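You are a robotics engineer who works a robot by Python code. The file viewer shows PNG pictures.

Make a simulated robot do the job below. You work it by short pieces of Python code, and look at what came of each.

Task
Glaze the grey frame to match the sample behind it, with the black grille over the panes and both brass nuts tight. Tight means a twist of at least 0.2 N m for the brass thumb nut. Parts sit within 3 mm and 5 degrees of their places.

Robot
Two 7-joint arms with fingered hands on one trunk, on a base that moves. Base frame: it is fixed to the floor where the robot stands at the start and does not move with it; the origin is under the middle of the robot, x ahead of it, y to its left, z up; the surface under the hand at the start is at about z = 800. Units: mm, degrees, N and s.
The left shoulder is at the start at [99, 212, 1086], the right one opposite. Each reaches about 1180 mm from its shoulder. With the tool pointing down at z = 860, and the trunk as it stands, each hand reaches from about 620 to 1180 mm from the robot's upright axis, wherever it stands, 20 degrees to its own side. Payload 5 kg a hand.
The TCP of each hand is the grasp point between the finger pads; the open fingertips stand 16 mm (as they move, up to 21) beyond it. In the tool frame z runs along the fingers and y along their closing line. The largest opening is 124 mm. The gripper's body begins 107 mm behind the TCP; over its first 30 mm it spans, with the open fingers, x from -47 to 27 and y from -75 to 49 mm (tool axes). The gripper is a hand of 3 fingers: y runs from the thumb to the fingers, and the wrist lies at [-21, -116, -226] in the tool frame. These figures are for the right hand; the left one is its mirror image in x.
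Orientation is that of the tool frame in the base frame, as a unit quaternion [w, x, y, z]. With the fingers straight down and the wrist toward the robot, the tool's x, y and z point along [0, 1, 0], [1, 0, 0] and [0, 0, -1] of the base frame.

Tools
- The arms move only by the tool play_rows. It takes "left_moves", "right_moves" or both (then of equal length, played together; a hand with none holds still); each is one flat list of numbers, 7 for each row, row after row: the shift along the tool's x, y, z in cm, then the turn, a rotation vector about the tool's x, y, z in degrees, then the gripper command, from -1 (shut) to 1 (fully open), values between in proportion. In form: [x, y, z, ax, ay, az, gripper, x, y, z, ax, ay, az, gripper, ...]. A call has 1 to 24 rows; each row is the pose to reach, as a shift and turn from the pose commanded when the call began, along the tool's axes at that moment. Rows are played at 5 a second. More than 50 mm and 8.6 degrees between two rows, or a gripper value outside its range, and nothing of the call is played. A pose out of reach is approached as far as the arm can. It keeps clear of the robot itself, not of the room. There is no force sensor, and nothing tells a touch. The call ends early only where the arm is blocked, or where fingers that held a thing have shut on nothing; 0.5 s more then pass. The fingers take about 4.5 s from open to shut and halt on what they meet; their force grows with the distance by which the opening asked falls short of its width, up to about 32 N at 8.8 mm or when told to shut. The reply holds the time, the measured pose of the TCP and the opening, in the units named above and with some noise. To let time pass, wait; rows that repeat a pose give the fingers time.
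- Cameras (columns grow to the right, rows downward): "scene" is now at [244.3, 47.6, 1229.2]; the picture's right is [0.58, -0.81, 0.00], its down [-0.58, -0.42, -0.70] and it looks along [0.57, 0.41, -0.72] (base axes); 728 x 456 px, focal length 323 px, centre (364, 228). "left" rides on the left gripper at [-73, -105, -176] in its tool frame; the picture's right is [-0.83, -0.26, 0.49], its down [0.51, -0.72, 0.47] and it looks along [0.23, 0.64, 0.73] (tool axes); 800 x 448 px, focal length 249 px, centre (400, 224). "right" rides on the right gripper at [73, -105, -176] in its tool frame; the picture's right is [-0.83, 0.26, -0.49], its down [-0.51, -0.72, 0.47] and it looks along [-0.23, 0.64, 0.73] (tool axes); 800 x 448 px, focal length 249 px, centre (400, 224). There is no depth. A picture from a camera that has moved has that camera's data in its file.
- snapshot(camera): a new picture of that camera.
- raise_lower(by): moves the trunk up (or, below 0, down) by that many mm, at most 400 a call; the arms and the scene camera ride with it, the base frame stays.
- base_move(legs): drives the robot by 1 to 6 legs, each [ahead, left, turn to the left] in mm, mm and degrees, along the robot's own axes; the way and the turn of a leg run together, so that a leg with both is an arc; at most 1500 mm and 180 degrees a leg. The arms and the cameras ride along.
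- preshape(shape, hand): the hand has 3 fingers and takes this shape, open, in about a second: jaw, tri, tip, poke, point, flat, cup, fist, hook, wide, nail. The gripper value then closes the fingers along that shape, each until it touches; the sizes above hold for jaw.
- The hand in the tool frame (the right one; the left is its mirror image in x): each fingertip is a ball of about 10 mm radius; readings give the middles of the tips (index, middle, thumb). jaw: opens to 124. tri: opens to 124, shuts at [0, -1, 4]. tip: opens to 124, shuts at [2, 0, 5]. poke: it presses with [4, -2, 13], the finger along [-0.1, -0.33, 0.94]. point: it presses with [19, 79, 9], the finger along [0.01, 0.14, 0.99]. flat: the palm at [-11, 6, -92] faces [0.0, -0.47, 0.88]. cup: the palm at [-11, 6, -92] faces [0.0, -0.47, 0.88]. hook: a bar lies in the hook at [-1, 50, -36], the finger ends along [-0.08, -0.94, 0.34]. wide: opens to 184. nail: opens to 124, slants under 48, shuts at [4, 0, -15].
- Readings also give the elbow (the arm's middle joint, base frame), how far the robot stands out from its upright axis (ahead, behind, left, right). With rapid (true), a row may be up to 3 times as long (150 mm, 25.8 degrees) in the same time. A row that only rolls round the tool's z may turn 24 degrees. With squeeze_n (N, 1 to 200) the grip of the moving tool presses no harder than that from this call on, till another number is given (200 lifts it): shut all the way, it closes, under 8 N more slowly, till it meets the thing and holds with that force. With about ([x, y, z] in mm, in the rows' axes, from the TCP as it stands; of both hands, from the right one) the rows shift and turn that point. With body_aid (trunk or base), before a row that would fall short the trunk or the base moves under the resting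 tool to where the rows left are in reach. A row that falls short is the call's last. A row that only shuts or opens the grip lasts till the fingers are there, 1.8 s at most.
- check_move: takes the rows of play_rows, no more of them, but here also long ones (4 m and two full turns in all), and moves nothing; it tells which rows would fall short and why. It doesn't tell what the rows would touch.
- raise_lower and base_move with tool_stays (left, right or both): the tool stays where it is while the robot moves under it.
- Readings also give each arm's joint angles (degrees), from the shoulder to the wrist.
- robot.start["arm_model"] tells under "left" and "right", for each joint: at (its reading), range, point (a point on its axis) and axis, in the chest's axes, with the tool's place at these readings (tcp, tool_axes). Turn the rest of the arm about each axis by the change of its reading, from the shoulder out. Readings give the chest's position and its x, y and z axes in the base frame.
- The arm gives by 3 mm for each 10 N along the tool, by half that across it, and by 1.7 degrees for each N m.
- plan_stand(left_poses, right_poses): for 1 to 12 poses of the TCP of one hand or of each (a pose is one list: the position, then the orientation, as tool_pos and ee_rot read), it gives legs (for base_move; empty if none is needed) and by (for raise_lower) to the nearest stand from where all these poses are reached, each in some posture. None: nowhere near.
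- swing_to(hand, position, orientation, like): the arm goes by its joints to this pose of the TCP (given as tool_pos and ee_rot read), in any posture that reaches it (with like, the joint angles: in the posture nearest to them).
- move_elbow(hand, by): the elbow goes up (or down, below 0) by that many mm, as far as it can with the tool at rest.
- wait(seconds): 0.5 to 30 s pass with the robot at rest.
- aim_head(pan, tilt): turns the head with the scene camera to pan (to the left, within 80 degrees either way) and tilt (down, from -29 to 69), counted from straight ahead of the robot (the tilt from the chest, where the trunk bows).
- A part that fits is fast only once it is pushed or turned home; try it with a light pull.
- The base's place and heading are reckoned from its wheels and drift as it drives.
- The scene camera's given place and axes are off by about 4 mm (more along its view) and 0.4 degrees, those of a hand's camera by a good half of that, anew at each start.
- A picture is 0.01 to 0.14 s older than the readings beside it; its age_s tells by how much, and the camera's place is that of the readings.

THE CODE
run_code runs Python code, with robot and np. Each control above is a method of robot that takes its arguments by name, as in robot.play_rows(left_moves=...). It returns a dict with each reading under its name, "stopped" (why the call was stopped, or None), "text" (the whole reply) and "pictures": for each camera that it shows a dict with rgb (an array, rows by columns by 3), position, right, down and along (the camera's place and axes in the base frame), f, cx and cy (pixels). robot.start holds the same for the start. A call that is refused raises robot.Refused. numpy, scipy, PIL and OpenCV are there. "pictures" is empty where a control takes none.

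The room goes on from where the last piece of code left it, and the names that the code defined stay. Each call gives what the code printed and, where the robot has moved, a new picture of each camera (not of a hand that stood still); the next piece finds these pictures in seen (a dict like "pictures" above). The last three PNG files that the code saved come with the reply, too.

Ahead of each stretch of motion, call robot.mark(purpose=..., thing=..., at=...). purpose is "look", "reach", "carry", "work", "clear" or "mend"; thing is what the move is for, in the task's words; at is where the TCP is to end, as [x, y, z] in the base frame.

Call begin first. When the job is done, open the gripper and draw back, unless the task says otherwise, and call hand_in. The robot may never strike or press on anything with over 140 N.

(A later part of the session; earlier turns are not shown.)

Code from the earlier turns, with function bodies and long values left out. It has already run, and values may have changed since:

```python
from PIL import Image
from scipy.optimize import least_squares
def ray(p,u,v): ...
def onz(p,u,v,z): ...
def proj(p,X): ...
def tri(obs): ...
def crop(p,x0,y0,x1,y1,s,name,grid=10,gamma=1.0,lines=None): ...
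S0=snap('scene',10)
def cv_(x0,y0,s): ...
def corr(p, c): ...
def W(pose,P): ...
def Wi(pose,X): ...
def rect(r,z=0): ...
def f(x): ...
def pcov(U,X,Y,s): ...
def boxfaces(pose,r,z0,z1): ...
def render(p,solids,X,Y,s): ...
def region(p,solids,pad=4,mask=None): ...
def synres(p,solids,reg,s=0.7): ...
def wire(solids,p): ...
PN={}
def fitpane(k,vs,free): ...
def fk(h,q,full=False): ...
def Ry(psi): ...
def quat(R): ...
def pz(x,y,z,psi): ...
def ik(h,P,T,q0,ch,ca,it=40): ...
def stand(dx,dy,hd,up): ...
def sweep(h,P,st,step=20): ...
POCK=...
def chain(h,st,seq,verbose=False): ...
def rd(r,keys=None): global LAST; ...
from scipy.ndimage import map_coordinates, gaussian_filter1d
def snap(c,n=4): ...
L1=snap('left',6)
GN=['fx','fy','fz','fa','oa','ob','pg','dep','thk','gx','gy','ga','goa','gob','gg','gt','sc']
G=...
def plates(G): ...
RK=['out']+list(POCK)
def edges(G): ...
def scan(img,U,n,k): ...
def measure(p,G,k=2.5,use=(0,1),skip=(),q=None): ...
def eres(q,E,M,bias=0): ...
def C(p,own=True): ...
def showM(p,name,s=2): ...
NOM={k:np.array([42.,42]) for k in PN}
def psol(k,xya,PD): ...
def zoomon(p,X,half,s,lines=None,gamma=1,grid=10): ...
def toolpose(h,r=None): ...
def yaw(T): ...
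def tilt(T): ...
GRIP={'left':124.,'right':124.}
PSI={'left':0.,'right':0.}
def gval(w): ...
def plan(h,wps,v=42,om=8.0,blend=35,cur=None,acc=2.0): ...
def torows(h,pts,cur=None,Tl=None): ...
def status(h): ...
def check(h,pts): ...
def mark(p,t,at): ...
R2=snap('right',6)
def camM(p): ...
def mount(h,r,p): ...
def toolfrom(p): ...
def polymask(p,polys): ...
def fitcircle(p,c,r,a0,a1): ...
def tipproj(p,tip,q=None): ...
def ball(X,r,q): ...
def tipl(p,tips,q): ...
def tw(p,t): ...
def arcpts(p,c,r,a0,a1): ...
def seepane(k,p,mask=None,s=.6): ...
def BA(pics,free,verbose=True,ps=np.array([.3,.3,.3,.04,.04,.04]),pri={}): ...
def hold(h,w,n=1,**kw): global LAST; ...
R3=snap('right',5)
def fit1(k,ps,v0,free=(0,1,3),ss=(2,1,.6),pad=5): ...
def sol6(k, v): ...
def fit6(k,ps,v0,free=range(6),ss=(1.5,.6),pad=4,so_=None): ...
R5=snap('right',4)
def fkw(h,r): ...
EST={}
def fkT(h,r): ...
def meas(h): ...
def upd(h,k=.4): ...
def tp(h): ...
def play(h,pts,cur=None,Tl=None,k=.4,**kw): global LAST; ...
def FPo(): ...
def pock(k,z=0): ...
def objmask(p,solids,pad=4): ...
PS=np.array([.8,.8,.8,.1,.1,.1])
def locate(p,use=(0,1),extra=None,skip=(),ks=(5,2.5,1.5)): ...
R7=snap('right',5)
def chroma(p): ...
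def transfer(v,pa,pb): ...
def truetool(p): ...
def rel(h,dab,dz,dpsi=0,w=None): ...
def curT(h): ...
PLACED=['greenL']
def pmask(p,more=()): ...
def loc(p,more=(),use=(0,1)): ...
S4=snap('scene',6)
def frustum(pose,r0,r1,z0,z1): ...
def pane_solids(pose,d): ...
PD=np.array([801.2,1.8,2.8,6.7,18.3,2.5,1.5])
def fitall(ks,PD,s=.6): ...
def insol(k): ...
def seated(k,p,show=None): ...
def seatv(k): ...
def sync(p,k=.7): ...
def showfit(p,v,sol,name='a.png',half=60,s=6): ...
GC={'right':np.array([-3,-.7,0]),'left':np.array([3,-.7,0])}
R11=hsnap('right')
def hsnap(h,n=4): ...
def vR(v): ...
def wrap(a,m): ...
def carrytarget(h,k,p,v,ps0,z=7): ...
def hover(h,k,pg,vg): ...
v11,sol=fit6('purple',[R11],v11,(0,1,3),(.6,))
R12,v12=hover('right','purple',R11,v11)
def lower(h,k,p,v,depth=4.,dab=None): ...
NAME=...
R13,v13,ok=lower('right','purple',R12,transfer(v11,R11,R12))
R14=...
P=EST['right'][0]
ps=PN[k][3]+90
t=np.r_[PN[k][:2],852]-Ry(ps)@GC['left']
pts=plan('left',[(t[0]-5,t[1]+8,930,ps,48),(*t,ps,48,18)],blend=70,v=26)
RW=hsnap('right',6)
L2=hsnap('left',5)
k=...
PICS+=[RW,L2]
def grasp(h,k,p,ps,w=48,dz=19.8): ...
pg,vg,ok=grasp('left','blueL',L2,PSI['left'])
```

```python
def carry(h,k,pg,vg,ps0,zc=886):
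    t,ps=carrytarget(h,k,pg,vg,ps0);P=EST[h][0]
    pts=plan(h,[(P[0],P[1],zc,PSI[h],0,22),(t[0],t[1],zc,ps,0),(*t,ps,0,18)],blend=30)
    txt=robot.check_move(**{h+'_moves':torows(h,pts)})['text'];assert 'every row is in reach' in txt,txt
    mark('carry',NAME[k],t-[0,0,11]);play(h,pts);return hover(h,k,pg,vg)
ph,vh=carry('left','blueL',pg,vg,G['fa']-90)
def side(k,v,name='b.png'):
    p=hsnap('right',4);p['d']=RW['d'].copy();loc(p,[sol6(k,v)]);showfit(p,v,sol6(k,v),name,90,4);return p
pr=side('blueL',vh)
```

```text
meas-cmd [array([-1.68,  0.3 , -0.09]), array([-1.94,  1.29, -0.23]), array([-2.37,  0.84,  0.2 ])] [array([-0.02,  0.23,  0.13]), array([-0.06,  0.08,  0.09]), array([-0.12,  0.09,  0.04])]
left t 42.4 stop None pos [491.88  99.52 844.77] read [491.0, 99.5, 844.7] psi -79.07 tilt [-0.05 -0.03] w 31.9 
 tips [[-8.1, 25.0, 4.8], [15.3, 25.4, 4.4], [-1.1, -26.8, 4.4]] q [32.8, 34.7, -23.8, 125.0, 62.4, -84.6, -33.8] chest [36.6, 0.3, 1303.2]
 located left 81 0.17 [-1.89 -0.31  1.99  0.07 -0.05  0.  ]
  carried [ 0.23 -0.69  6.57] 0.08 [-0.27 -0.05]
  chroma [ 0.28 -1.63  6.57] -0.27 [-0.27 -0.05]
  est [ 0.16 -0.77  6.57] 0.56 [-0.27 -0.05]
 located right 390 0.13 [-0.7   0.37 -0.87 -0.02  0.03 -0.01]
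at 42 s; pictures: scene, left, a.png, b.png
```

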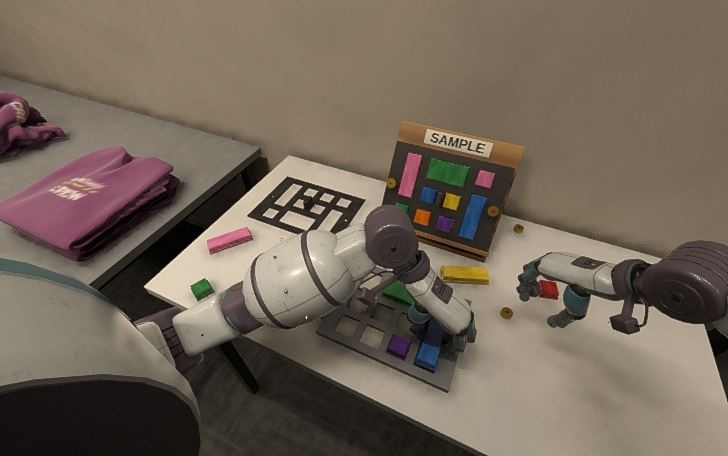

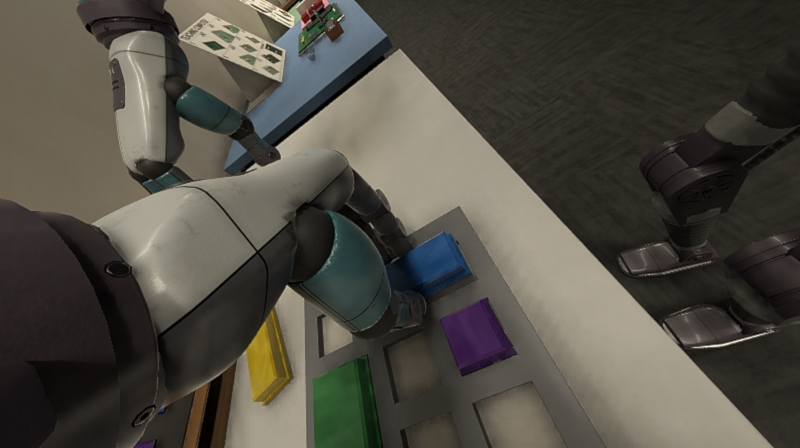

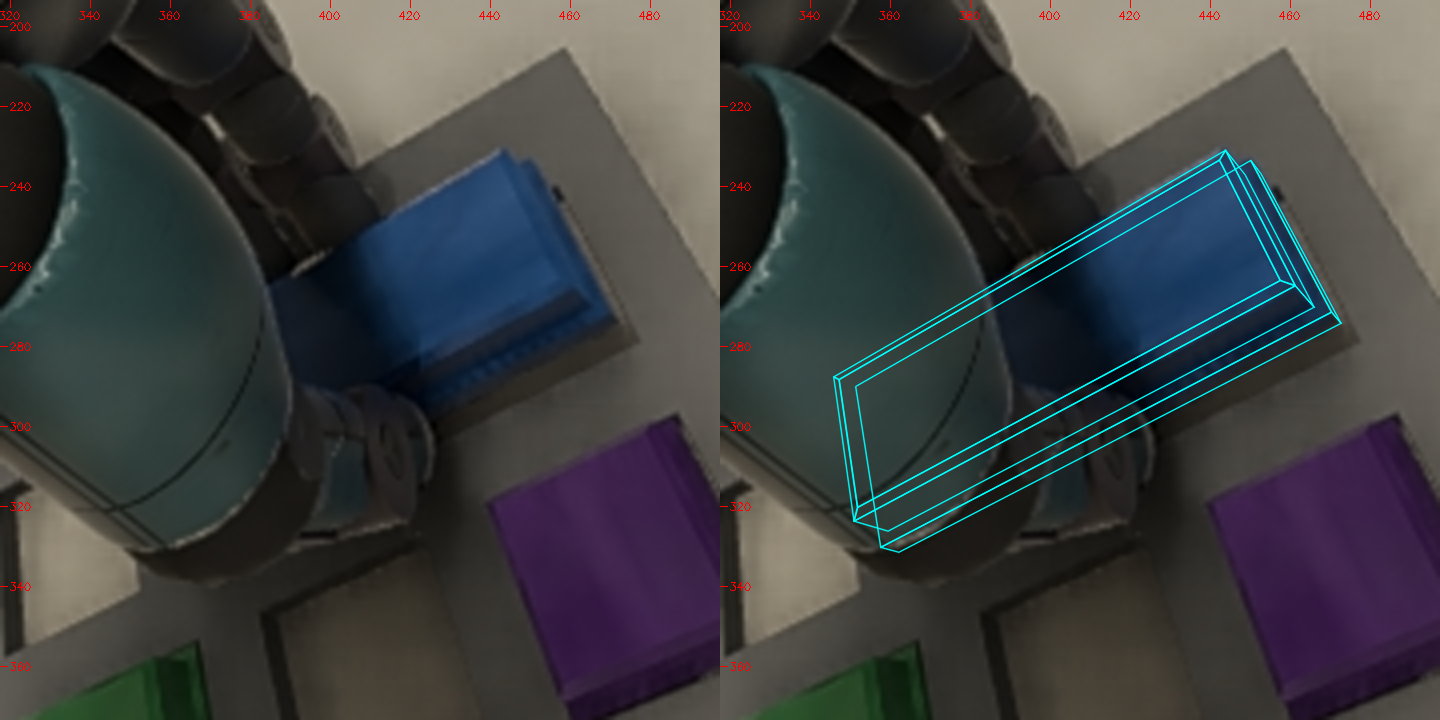

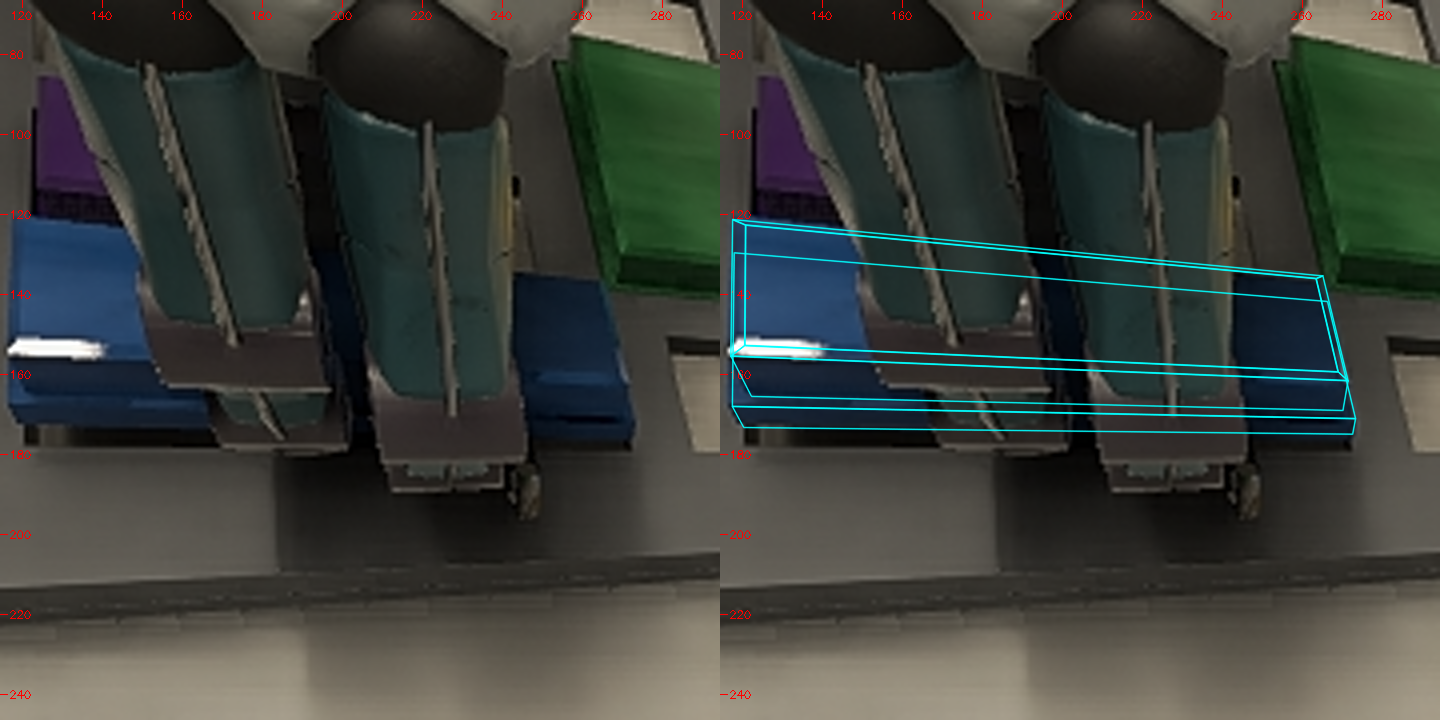

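```python
def measure(p,G,k=2.5,use=(0,1),skip=(),q=None):
    q=q or C(p);E=edges(G);H,Wd=p['rgb'].shape[:2];out=[]
    for i in use:
      for j in range(10):
        if (i,RK[j]) in skip: continue
        cen=E[i,j,0].mean(0)
        for e in range(4):
            A,B=E[i,j,0,e],E[i,j,0,(e+1)%4];mid=(A+B)/2;nw=(mid-cen)*(1 if j==0 else -1);nw/=np.linalg.norm(nw)
            vis=(q['position']-mid)@nw>0
            for lev in((0,1) if vis else (0,)):
                A,B=E[i,j,lev,e],E[i,j,lev,(e+1)%4]
                if min((A-q['position'])@q['along'],(B-q['position'])@q['along'])<15:continue
                a,b=proj(q,[A,B]);l=np.linalg.norm(b-a)
                if l<9:continue
                d=(b-a)/l;n=np.array([-d[1],d[0]]);m=(A+B)/2
                sg=np.sign((proj(q,m+nw)-proj(q,m))@n)
                wall=abs((proj(q,(E[i,j,1,e]+E[i,j,1,(e+1)%4])/2)-proj(q,mid))@n)
                if vis and lev==0:
                    if i==1 or wall<2.8:continue
                    sg=-sg
                if vis and lev==1 and i==0 and wall<2.2:continue
                U=a+np.linspace(3.5,l-3.5,int(max(2,(l-7)/2)))[:,None]*d
                U=U[(U[:,0]>6)&(U[:,0]<Wd-7)&(U[:,1]>6)&(U[:,1]<H-7)]
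                if 'mask' in p and len(U):U=U[p['mask'][U[:,1].astype(int),U[:,0].astype(int)]==0]
                if not len(U):continue
                if len(U)>40:U=U[np.linspace(0,len(U)-1,40).astype(int)]
                t,I=scan(p['rgb'],U,n*sg,k);g=gaussian_filter1d(I.mean(-1),2.5,axis=1,order=1)*4
                for u,gi,Ii in zip(U,g,I):
                    ix=8+np.argmax(gi[8:-8])
                    if gi[ix]<5 or gi[ix]<gi[ix-1] or gi[ix]<gi[ix+1]:continue
                    lo_,hi_=Ii[ix-7],Ii[ix+7]
                    if np.ptp(lo_)>12+.2*lo_.mean() or np.ptp(hi_)>12+.25*hi_.mean() or lo_[0]<lo_[2]-4 or hi_.mean()<42 or hi_.mean()-lo_.mean()<9:continue
                    tt=t[ix]+.25*.5*(gi[ix-1]-gi[ix+1])/(gi[ix-1]-2*gi[ix]+gi[ix+1])
                    out.append([i,j,lev,e,sg,*(u+tt*n*sg)])
    return np.array(out)
ph,vh=hover('left','blueL',pg,vg);showM(ph,'c.png')
pr['mask']=polymask(pr,[[(110,100),(140,100),(146,125),(146,150),(153,168),(164,168),(164,192),(252,198),(252,180),(246,178),(246,100)],[(112,147),(146,147),(146,160),(112,160)],[(250,70),(300,70),(300,143),(268,143),(265,133),(250,131)]])
v,sol=fit6('blueL',[chroma(pr)],vh,(0,1,3),(.9,));print(Wi(FPo(),v[:3])-np.r_[np.array(POCK['blueL'][:2])*G['sc'],0],wrap(v[3]-G['fa'],90))
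vh=(vh+transfer(vg,pg,ph))/2
def place(h,k,ph,vh):
    p2,v2,ok=lower(h,k,ph,vh,4.3)
    if ok:
        mark('clear',NAME[k],EST[h][0]+[0,0,45]);hold(h,37.5,1)
        p3=hsnap(h);loc(p3,[sol6(k,v2)]);sync(p3);ok=seated(k,p3,'b.png')<1.8;PLACED.append(k);PICS.append(p3)
    return ok
if np.linalg.norm(v[:2]-vh[:2])<1.2:print(place('left','blueL',ph,vh))
```

```text
located left 242 0.14 [-2.01 -0.22  2.4   0.06 -0.07 -0.03]
  carried [ 0.51 -0.88  6.28] 0.11 [-0.27 -0.06]
  chroma [ 0.56 -1.83  6.28] -0.25 [-0.27 -0.06]
  est [ 0.44 -0.97  6.29] 0.58 [-0.27 -0.06]
[-0.23 -0.67  6.29] -1.1373671259364926
 meas-cmd [array([-1.53,  1.58,  1.08]), array([-1.39,  1.21,  2.17]), array([-2.97,  1.74,  1.05])] [array([ 0.12,  0.06, -0.2 ]), array([-0.07,  0.09, -0.05]), array([ 0.01,  0.1 , -0.18])]
left t 43.3 stop None pos [492.33  99.57 833.76] read [491.0, 101.0, 834.7] psi -79.37 tilt [-0.06 -0.13] w 31.9 
 tips [[-8.1, 25.0, 4.8], [15.3, 25.4, 4.4], [-1.1, -26.8, 4.4]] q [32.2, 34.8, -24.1, 124.2, 62.3, -83.8, -35.1] chest [36.4, 0.5, 1303.2]
 located left 250 0.13 [-0.59  0.32  2.53 -0.03  0.    0.06]
 now [-0.02  0.1  -3.74] -0.1 slip [0.11 0.18 0.21] tips moved 0.0
left t 44.3 stop None pos [492.33  99.57 833.76] read [491.1, 100.9, 834.8] psi -79.37 tilt [-0.06 -0.13] w 35.4 
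 tips [[-8.5, 26.7, 5.2], [15.1, 27.6, 5.4], [-0.2, -29.0, 3.9]] q [32.2, 34.8, -24.1, 124.2, 62.3, -83.7, -35.1] chest [36.3, 0.4, 1303.2]
 located left 252 0.16 [-0.75  0.45  2.44 -0.01  0.03  0.04]
 seated? blueL [-0.27 -0.52] -0.32
True
at 44 s; pictures: scene, left, c.png, a.png, b.png
```

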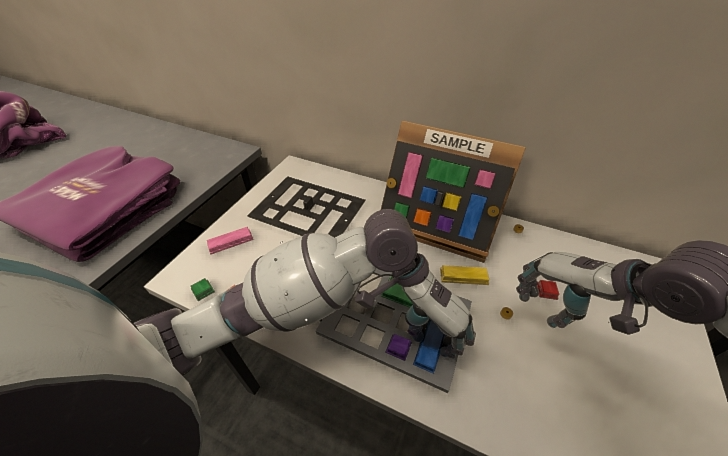

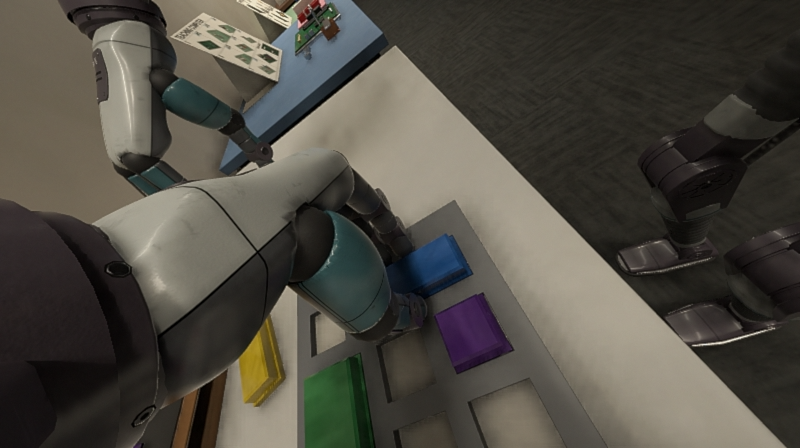

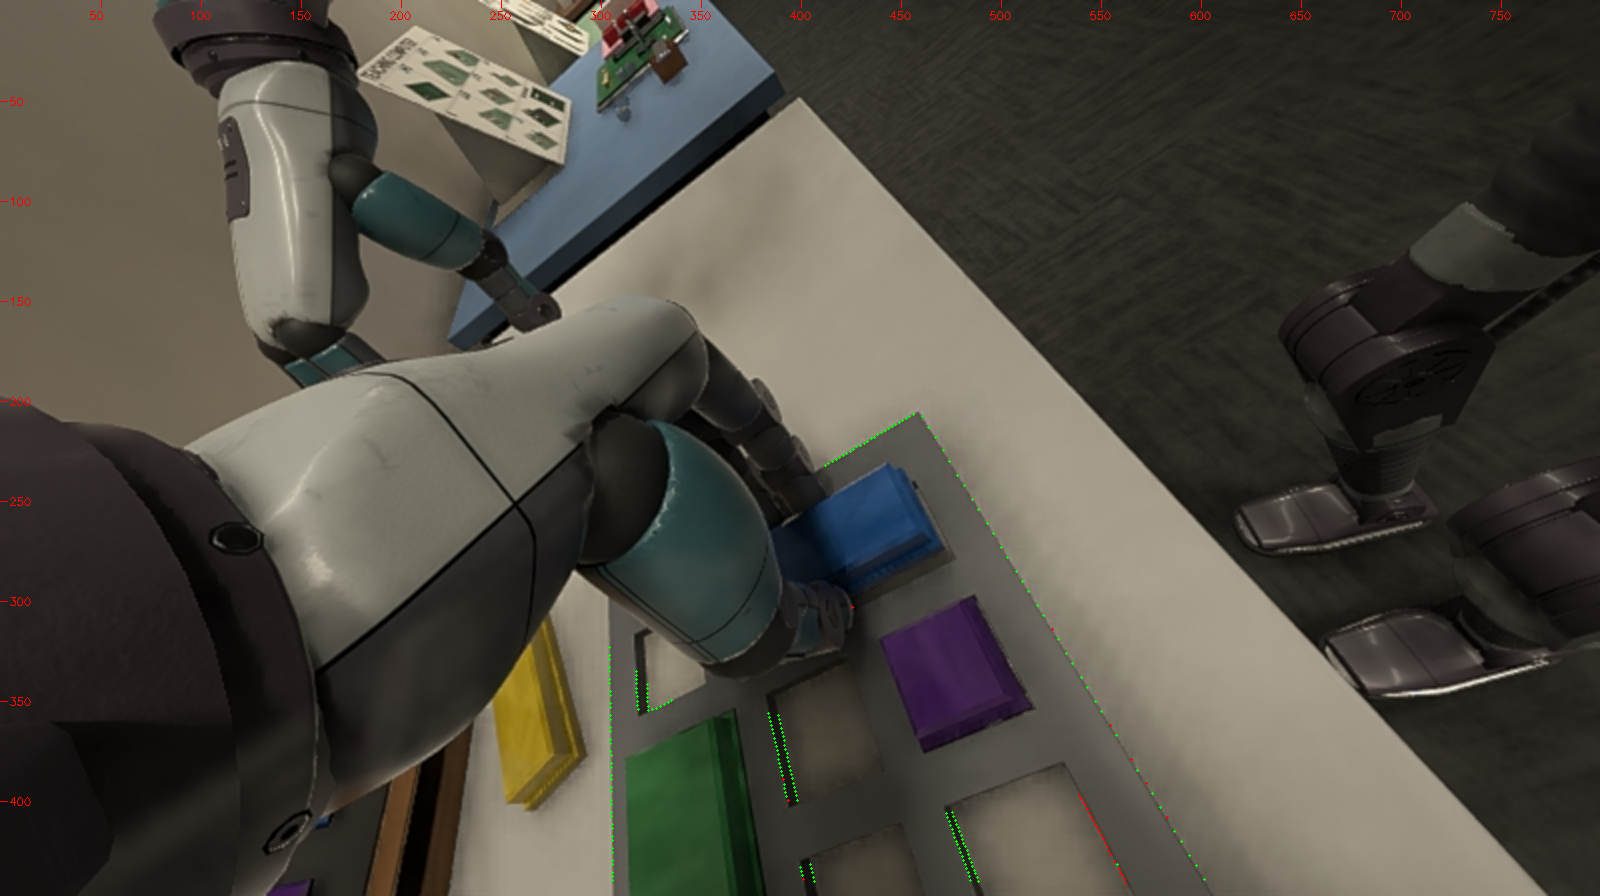

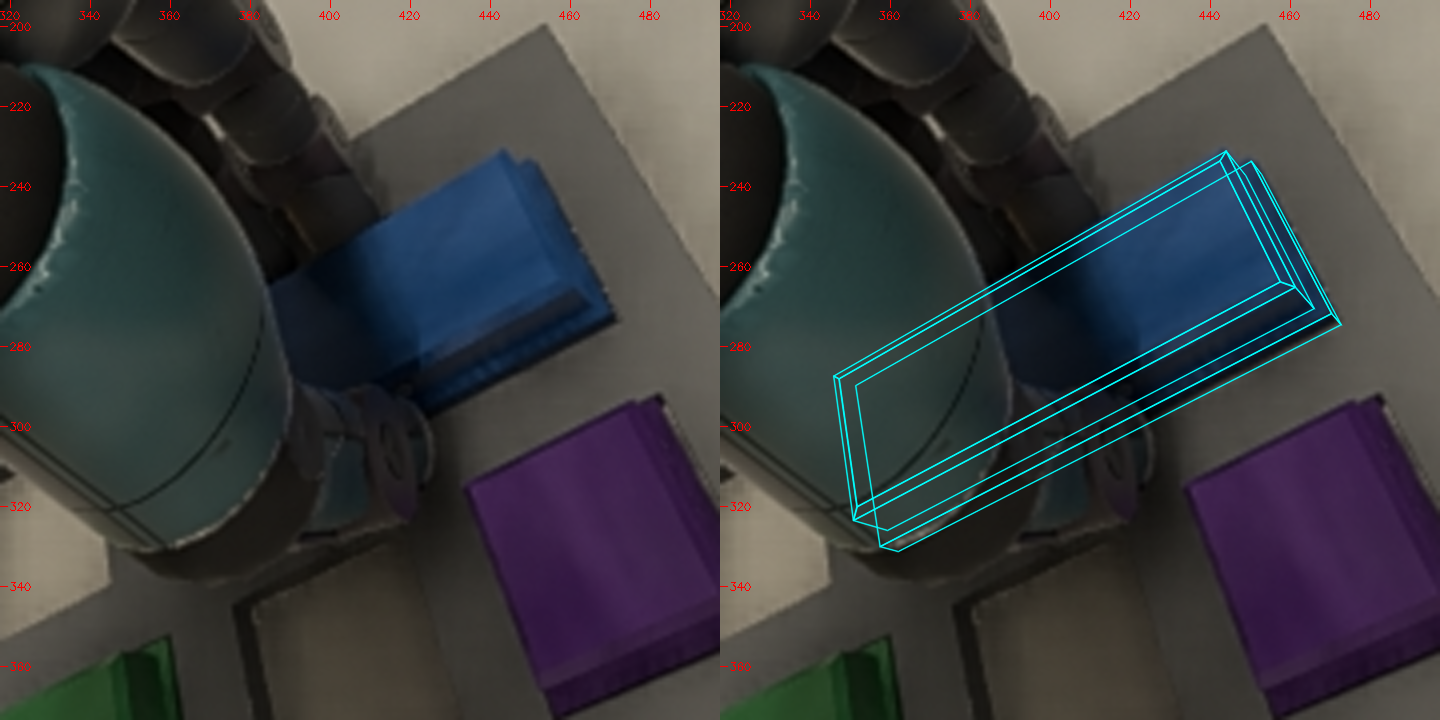

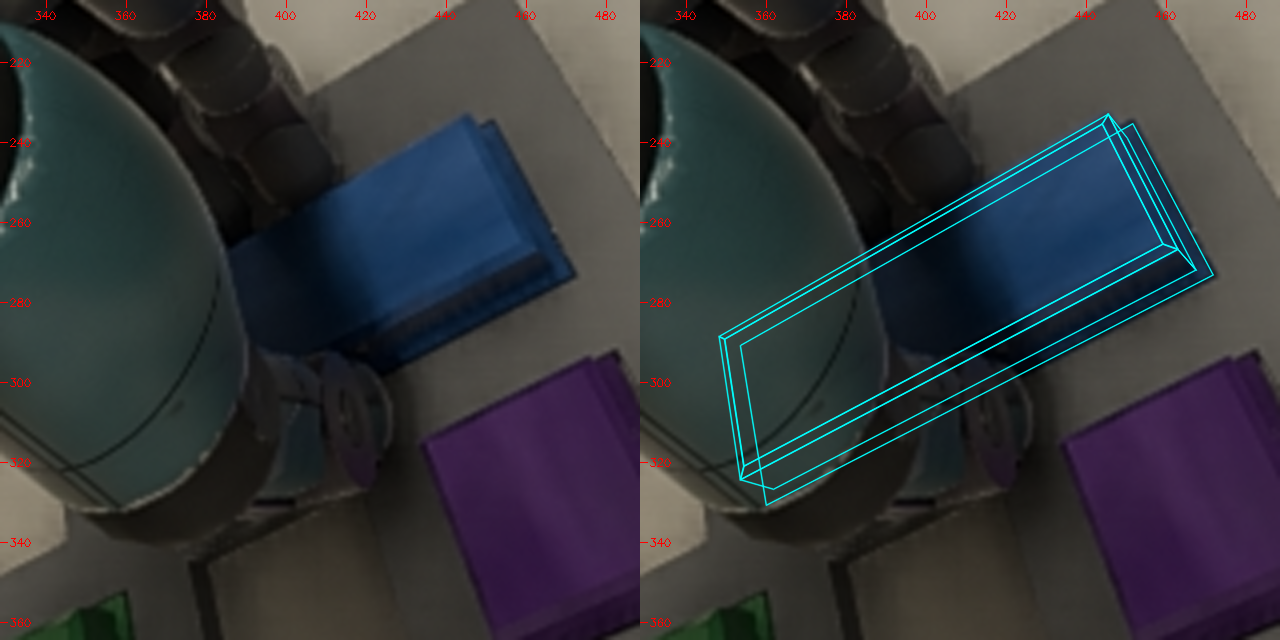

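```python
S5=snap('scene',8);S5['d']=S4['d'].copy()
Pr,Tr=truetool(RW);tr=np.array(LAST['right_fingertips'])
grid=[[Pr+Tr@[0,y,z] for y in(-70,70)] for z in(-40,-20,0,20)]+[[Pr+Tr@[0,y,z] for z in(-40,20)] for y in(-60,-40,-20,0,20,40,60)]
Image.fromarray(np.hstack([zoomon(S5,Pr+[0,0,25],45,8,None,.6),zoomon(S5,Pr+[0,0,25],45,8,grid+[ball(Pr+Tr@t,9,C(S5)) for t in tr],.6)])).save('a.png')
def cyl(c,r,z0,z1,R=np.eye(3),n=20):
    a=np.linspace(0,2*np.pi,n,endpoint=False);r=r*1.008;return [np.stack([r*np.cos(a),r*np.sin(a),0*a+z],1)@R.T+c for z in(z0,z1)]
from scipy.spatial import ConvexHull
def hullcov(U,X,Y,s):return pcov(U[ConvexHull(U).vertices],X,Y,s)
def nutres(q,c,nd,reg,s=.6,R=np.eye(3),hole=True):
    r,h,rh=nd;X,Y,I=reg;B,T=cyl(c,r,0,h,R);a=hullcov(proj(q,np.vstack([B,T])),X,Y,s);t=np.minimum(pcov(proj(q,T),X,Y,s),a);o=pcov(proj(q,cyl(c,rh,0,h,R)[1]),X,Y,s)*hole
    xs=(X-X.mean())/X.std();ys=(Y-Y.mean())/Y.std();A=np.stack([1-a,(1-a)*xs,(1-a)*ys,a,t,o,(a-t)*xs,(a-t)*ys],1)
    co=np.linalg.solve(A.T@A+.3*np.eye(8),A.T@I);return (A@co-I).ravel()
def nutreg(q,c,nd,pad=4,R=np.eye(3)):return region(q,[[(f,None) for f in cyl(c,nd[0],0,nd[1],R)]],pad,q.get('mask'))
def nutwire(c,nd,R=np.eye(3)):return [np.vstack([f,f[:1]]) for f in cyl(c,nd[0],0,nd[1],R)+cyl(c,nd[2],0,nd[1],R)[1:]]
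NV=[[RW,R7,S0,L1],[R2,R3,R5,S0]];x=np.array([658,-2.5,936,57,12.5,14,3.])
for s in(2,1,.6):
    qs=[[C(p) for p in v] for v in NV];cN=lambda x,i:np.r_[x[2*i:2*i+2],PD[0]]
    rg=[[nutreg(q,cN(x,i),x[4:],4+int(s)) for q in qs[i]] for i in(0,1)]
    x=least_squares(lambda x:np.concatenate([nutres(q,cN(x,i),x[4:],g,s) for i in(0,1) for q,g in zip(qs[i],rg[i])]),x,loss='soft_l1',f_scale=6).x
print(x);NUT=[cN(x,0),cN(x,1)];ND=x[4:]
for p,i in((RW,0),(R7,0),(R3,1),(R5,1)):
    q=C(p);g=nutreg(q,NUT[i],ND);print(least_squares(lambda x:nutres(q,np.r_[x[:2],PD[0]],x[2:],g),np.r_[NUT[i][:2],ND],loss='soft_l1',f_scale=6).x)
Image.fromarray(np.vstack([np.hstack([zoomon(p,NUT[i]+[0,0,7],22,8,nutwire(NUT[i],ND) if w else None) for p,i in((RW,0),(R7,0),(R3,1),(R5,1))]) for w in(0,1)])).save('b.png')
ST=[W(FPo(),[0,-127,0]),W(FPo(),[0,127,0])]
Image.fromarray(np.vstack([np.hstack([zoomon(p,ST[i]+[0,0,7],18,8,nutwire(ST[i],[3,15,3]) if w else None) for p,i in((RW,0),(R11,0),(R7,1),(L2,1),(R11,1))]) for w in(0,1)])).save('c.png')
```

```text
[658.21  -2.15 934.71  57.75  12.22  14.59   2.89]
[659.85  -0.77  12.64  10.94   2.97]
[657.77  -1.56  12.25  15.33   2.66]
[935.63  57.86  12.39  13.5    3.01]
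[936.36  57.8   12.44  11.86   2.97]
at 44 s; pictures: a.png, b.png, c.png
```

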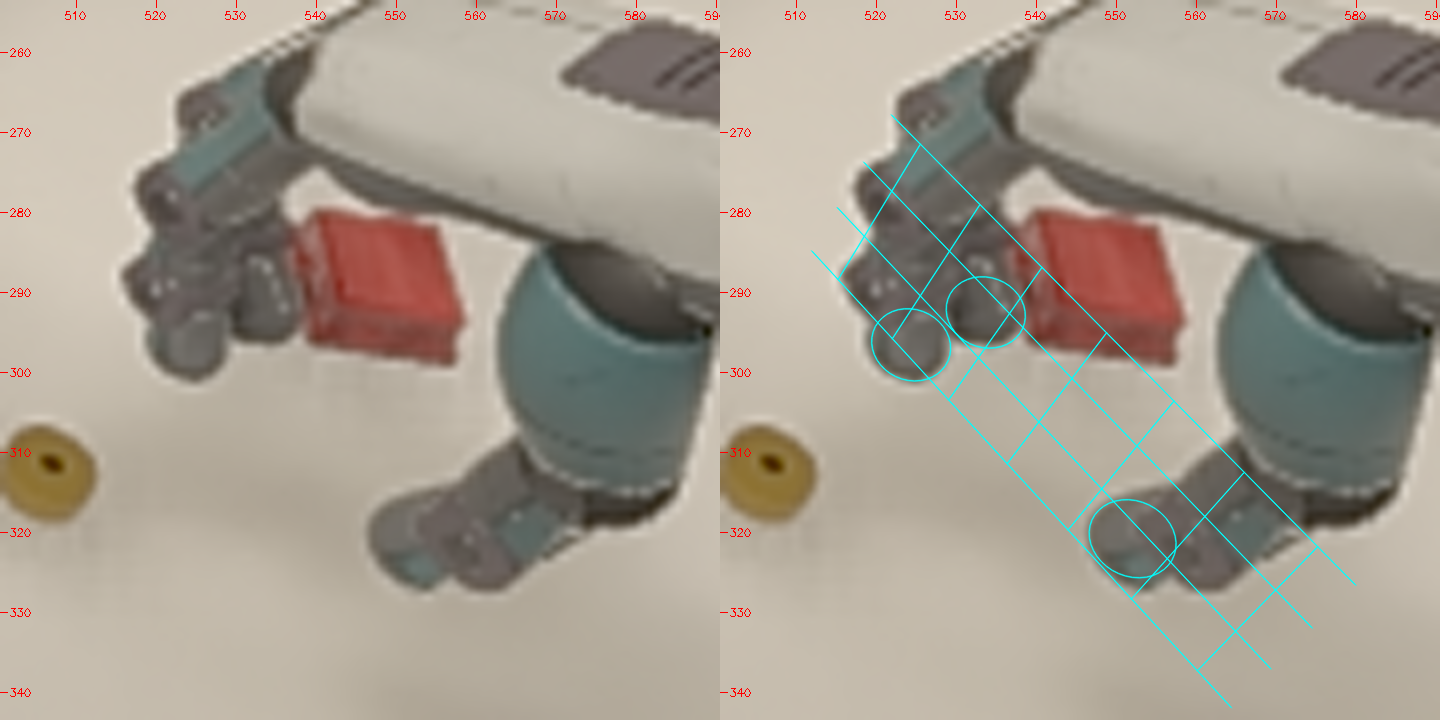

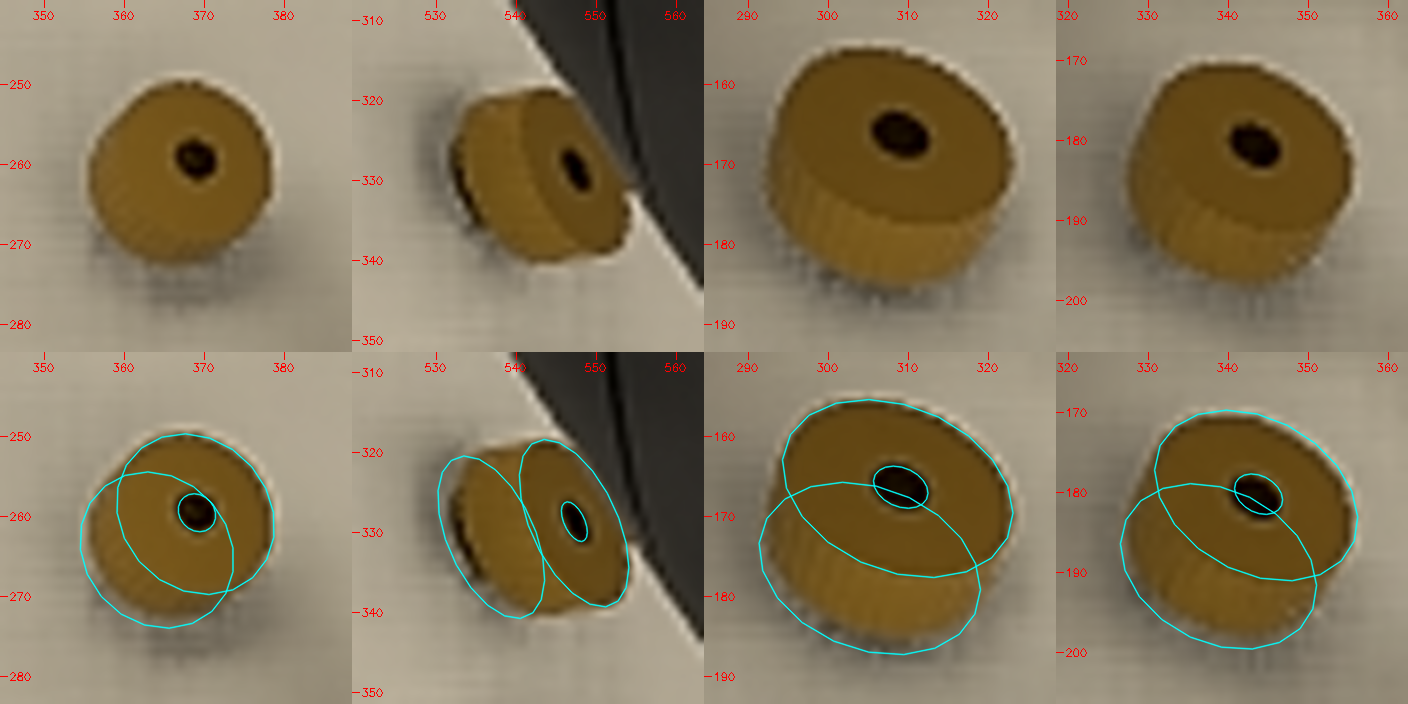

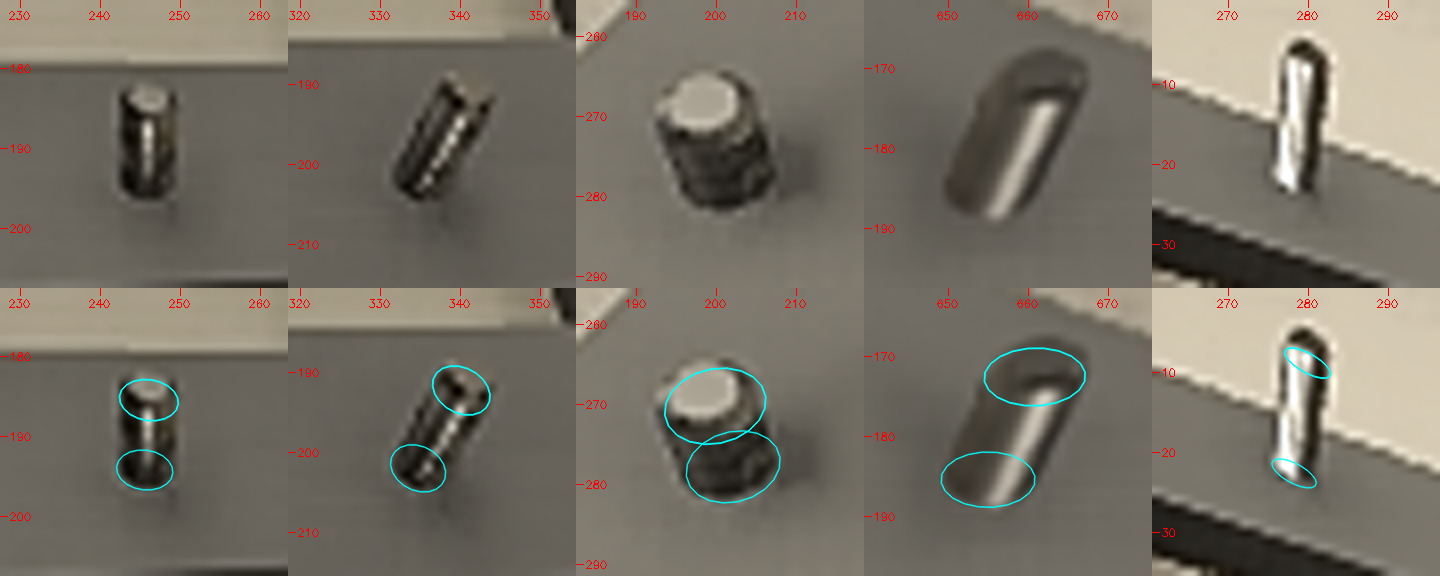

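```python
def fetch(h,k,ps,zc=880):
    t=np.r_[PN[k][:2],852]-Ry(ps)@GC[h];P=EST[h][0]
    pts=plan(h,[(P[0],P[1],zc,PSI[h],GRIP[h],22),(t[0],t[1],zc,ps,48),(*t,ps,48,18)],blend=30)
    txt=robot.check_move(**{h+'_moves':torows(h,pts)})['text'];assert 'every row is in reach' in txt,txt
    mark('reach',NAME[k],t-[0,0,31]);play(h,pts);p=hsnap(h,5);loc(p);PICS.append(p);return grasp(h,k,p,ps)
BA(PICS,GN,False,ps=PS)
pg,vg,ok=fetch('left','pink',PN['pink'][3]-90)
pr=hsnap('right');pr['d']=RW['d'].copy();loc(pr);seated('blueL',pr)
if ok:
    ph,vh=carry('left','pink',pg,vg,G['fa']-90);pr=side('pink',vh)
```

```text
meas-cmd [array([-1.93,  1.99,  1.3 ]), array([-1.22,  1.49,  1.3 ]), array([-1.79,  0.93,  2.23])] [array([ 0.09,  0.33, -0.11]), array([ 0.09,  0.02, -0.03]), array([ 0.07,  0.06, -0.09])]
left t 47.4 stop None pos [352.07 431.   852.64] read [350.8, 432.4, 853.3] psi -121.13 tilt [-0.06  0.03] w 45.8 
 tips [[-9.0, 33.2, 5.6], [16.4, 32.3, 4.1], [0.4, -34.6, 3.8]] q [-2.8, 64.8, 12.0, 118.8, 99.6, -95.4, -98.7] chest [36.7, -0.5, 1304.7]
 located left 191 0.09 [-0.35  0.4  -0.15 -0.01 -0.02 -0.04]
 seen [354.34 427.39 800.93 -31.29] known [355.66 429.46 800.93 -31.1 ]
 meas-cmd [array([-0.91,  1.75,  0.47]), array([-0.45,  0.71, -0.62]), array([-1.24, -0.08,  1.24])] [array([0.14, 0.08, 0.23]), array([0.17, 0.03, 0.14]), array([0.16, 0.09, 0.06])]
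left t 48.6 stop None pos [351.07 428.67 820.88] read [350.5, 430.1, 821.2] psi -121.14 tilt [-0.03  0.06] w 45.8 
 tips [[-9.0, 33.2, 5.6], [16.4, 32.3, 4.1], [0.4, -34.6, 3.8]] q [-1.4, 63.5, 7.8, 117.0, 96.8, -93.7, -100.3] chest [36.4, -0.4, 1304.8]
left t 50.0 stop None pos [351.07 428.67 820.88] read [350.5, 430.2, 821.1] psi -121.14 tilt [-0.03  0.06] w 30.6 
 tips [[-9.0, 24.4, 5.6], [16.0, 24.9, 5.0], [-0.5, -27.5, 3.5]] q [-1.4, 63.5, 7.8, 117.0, 96.8, -93.7, -100.4] chest [36.5, -0.4, 1304.8]
 located left 118 0.12 [-0.72 -0.    0.18  0.02 -0.04  0.03]
 held [355.44 426.56 800.93 -31.11] in tool [ 4.41 -0.53 19.4 ] -0.06
 located right 826 0.13 [-0.65  0.34 -1.02 -0.03  0.02  0.01]
 seated? blueL [-0.42 -0.16] -0.35
 meas-cmd [array([-2.64, -1.18,  1.31]), array([-1.99, -1.92,  0.9 ]), array([-2.63, -2.37,  0.87])] [array([-0.23, -0.02, -0.1 ]), array([-0.24, -0.01, -0.24]), array([-0.26,  0.05, -0.19])]
left t 53.6 stop None pos [582.77 116.85 844.5 ] read [581.1, 116.4, 845.4] psi -78.95 tilt [-0.  -0.1] w 30.7 
 tips [[-9.0, 24.4, 5.6], [16.0, 24.9, 5.0], [0.5, -27.4, 3.1]] q [43.4, 35.5, -28.1, 112.5, 67.8, -81.8, -38.2] chest [37.2, -1.3, 1303.4]
 located left 388 0.17 [-1.31  0.22  0.44  0.06  0.07 -0.1 ]
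  carried [-1.47 -2.2   8.01] -0.23 [-0.39  0.11]
  chroma [-2.7  -1.94  8.01] 0.04 [-0.39  0.11]
  est [-1.81 -2.28  8.01] -0.35 [-0.39  0.11]
 located right 568 0.17 [-0.18  0.09 -1.2  -0.1  -0.03  0.03]
at 54 s; pictures: scene, left, c.png, a.png, b.png
```

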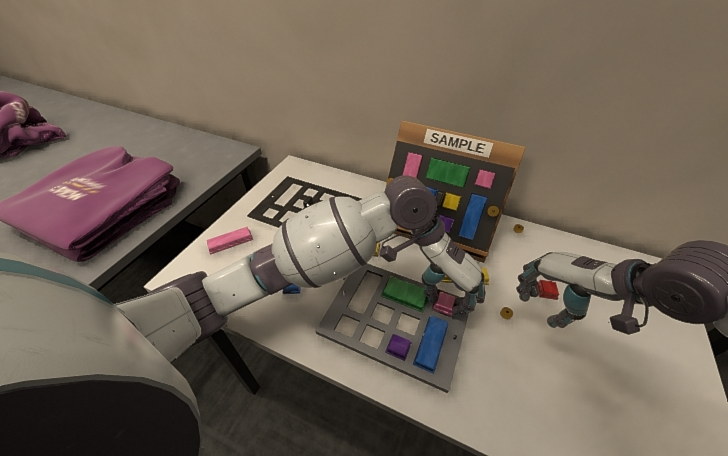

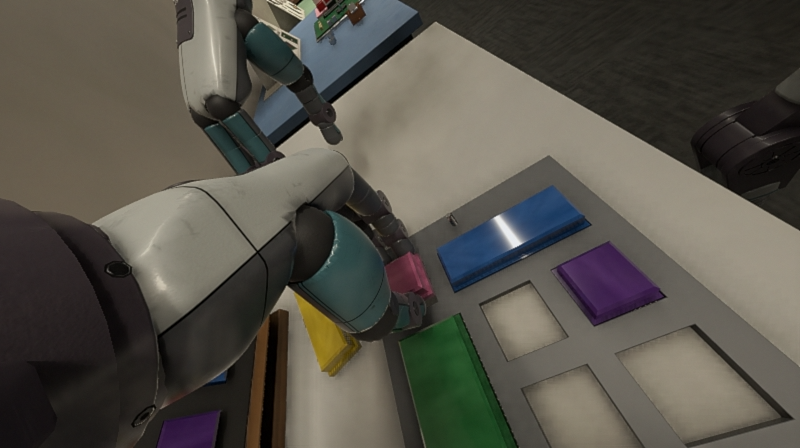

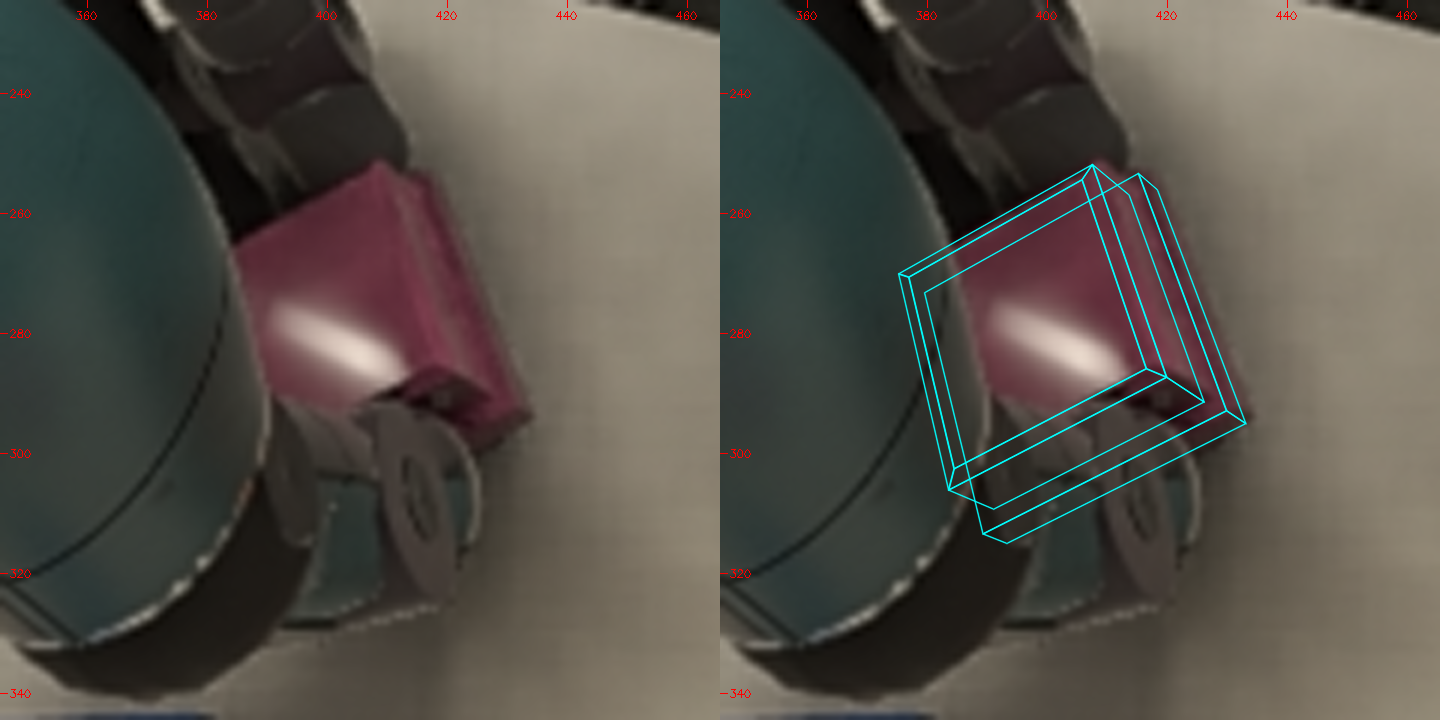

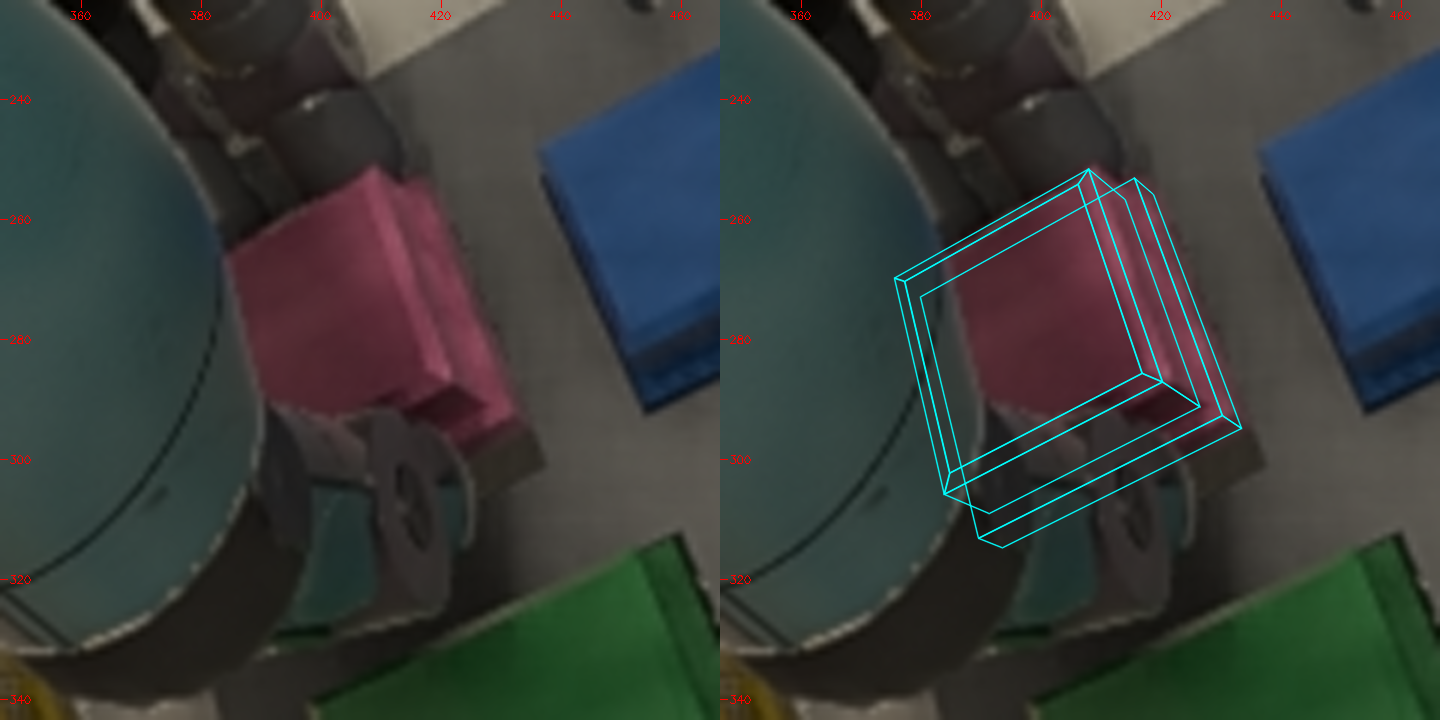

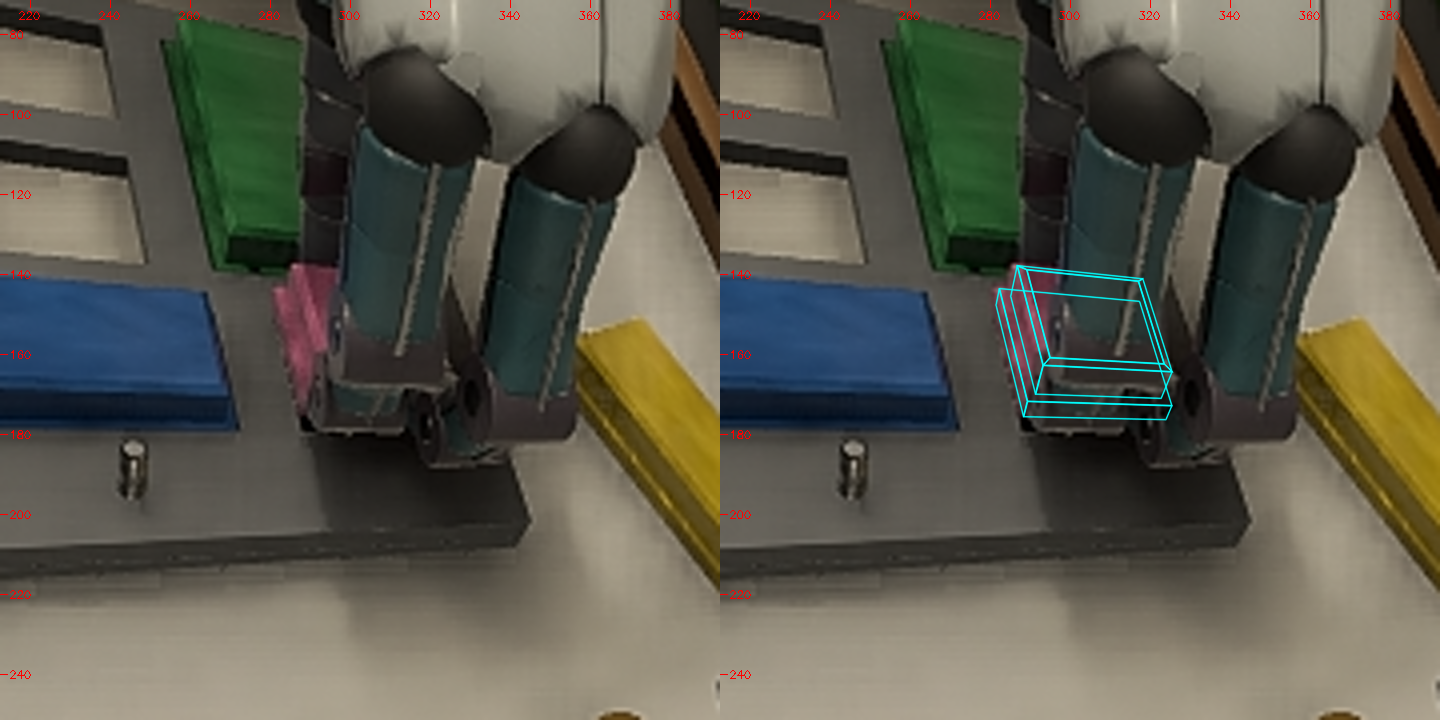

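```python
def lower(h,k,p,v,depth=4.):
    e=Wi(FPo(),v[:3])-np.r_[np.array(POCK[k][:2])*G['sc'],0];da=wrap(v[3]-G['fa'],90);tips0=np.array(LAST[h+'_fingertips'])
    t=rel(h,-e[:2],-e[2]-depth,-da);t1=rel(h,-e[:2],-max(1,e[2]-3.5),-da);mark('carry',NAME[k],t)
    play(h,plan(h,[t1,t],v=4,acc=.8,blend=1.5),Tl=curT(h),k=.1)
    p2=hsnap(h);loc(p2,[sol6(k,v-[0,0,10,0,0,0])]);vt=transfer(v,p,p2)
    vc0,_=fit6(k,[chroma(p)],v,(0,1,3),(.9,));vc0=transfer(vc0,p,p2);vc,_=fit6(k,[chroma(p2)],vt,(0,1,3),(1.5,.9))
    e=Wi(FPo(),vt[:3])-np.r_[np.array(POCK[k][:2])*G['sc'],0];dt=np.abs(np.array(LAST[h+'_fingertips'])-tips0).max()
    print(' now',e,round(wrap(vt[3]-G['fa'],90),2),'slip',(vc-vc0)[[0,1,3]],'tips moved',dt.round(1))
    showfit(p2,vt,sol6(k,vt),'a.png',half=60 if NOM[k][0]<50 else 90,s=6 if NOM[k][0]<50 else 4)
    return p2,vt,(e[2]<-1.5 and np.linalg.norm((vc-vc0)[:2])<1 and dt<1.2)
vh,_=fit6('pink',[chroma(ph)],vh,(0,1,3),(.9,))
print(place('left','pink',ph,vh))
```

```text
meas-cmd [array([-2.04, -0.26,  1.29]), array([-1.29,  0.09,  1.77]), array([-1.93, -0.66,  2.58])] [array([ 0.12,  0.02, -0.11]), array([ 0.03,  0.01, -0.08]), array([-0.03, -0.1 , -0.09])]
left t 54.8 stop None pos [584.87 118.13 832.8 ] read [583.0, 117.9, 833.9] psi -79.11 tilt [-0.08 -0.24] w 31.0 
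 tips [[-9.0, 24.4, 5.6], [16.0, 24.9, 5.0], [0.5, -27.4, 3.1]] q [43.0, 35.5, -28.3, 111.5, 67.7, -81.0, -39.4] chest [36.8, -1.2, 1303.5]
 located left 385 0.18 [-1.25  0.55  0.42  0.01 -0.01 -0.08]
 now [ 0.22  0.61 -2.69] 0.03 slip [ 0.11 -0.3  -0.18] tips moved 0.0
left t 56.0 stop None pos [584.87 118.13 832.8 ] read [583.0, 117.8, 833.7] psi -79.11 tilt [-0.08 -0.24] w 38.0 
 tips [[-9.0, 27.4, 5.0], [16.1, 26.8, 5.2], [0.1, -30.1, 2.6]] q [43.0, 35.5, -28.3, 111.5, 67.6, -81.0, -39.4] chest [36.7, -1.2, 1303.4]
 located left 382 0.17 [-1.2   0.56  0.46 -0.01 -0.01 -0.05]
 seated? pink [-0.62 -0.18] -1.59
True
at 56 s; pictures: scene, left, a.png, b.png
```

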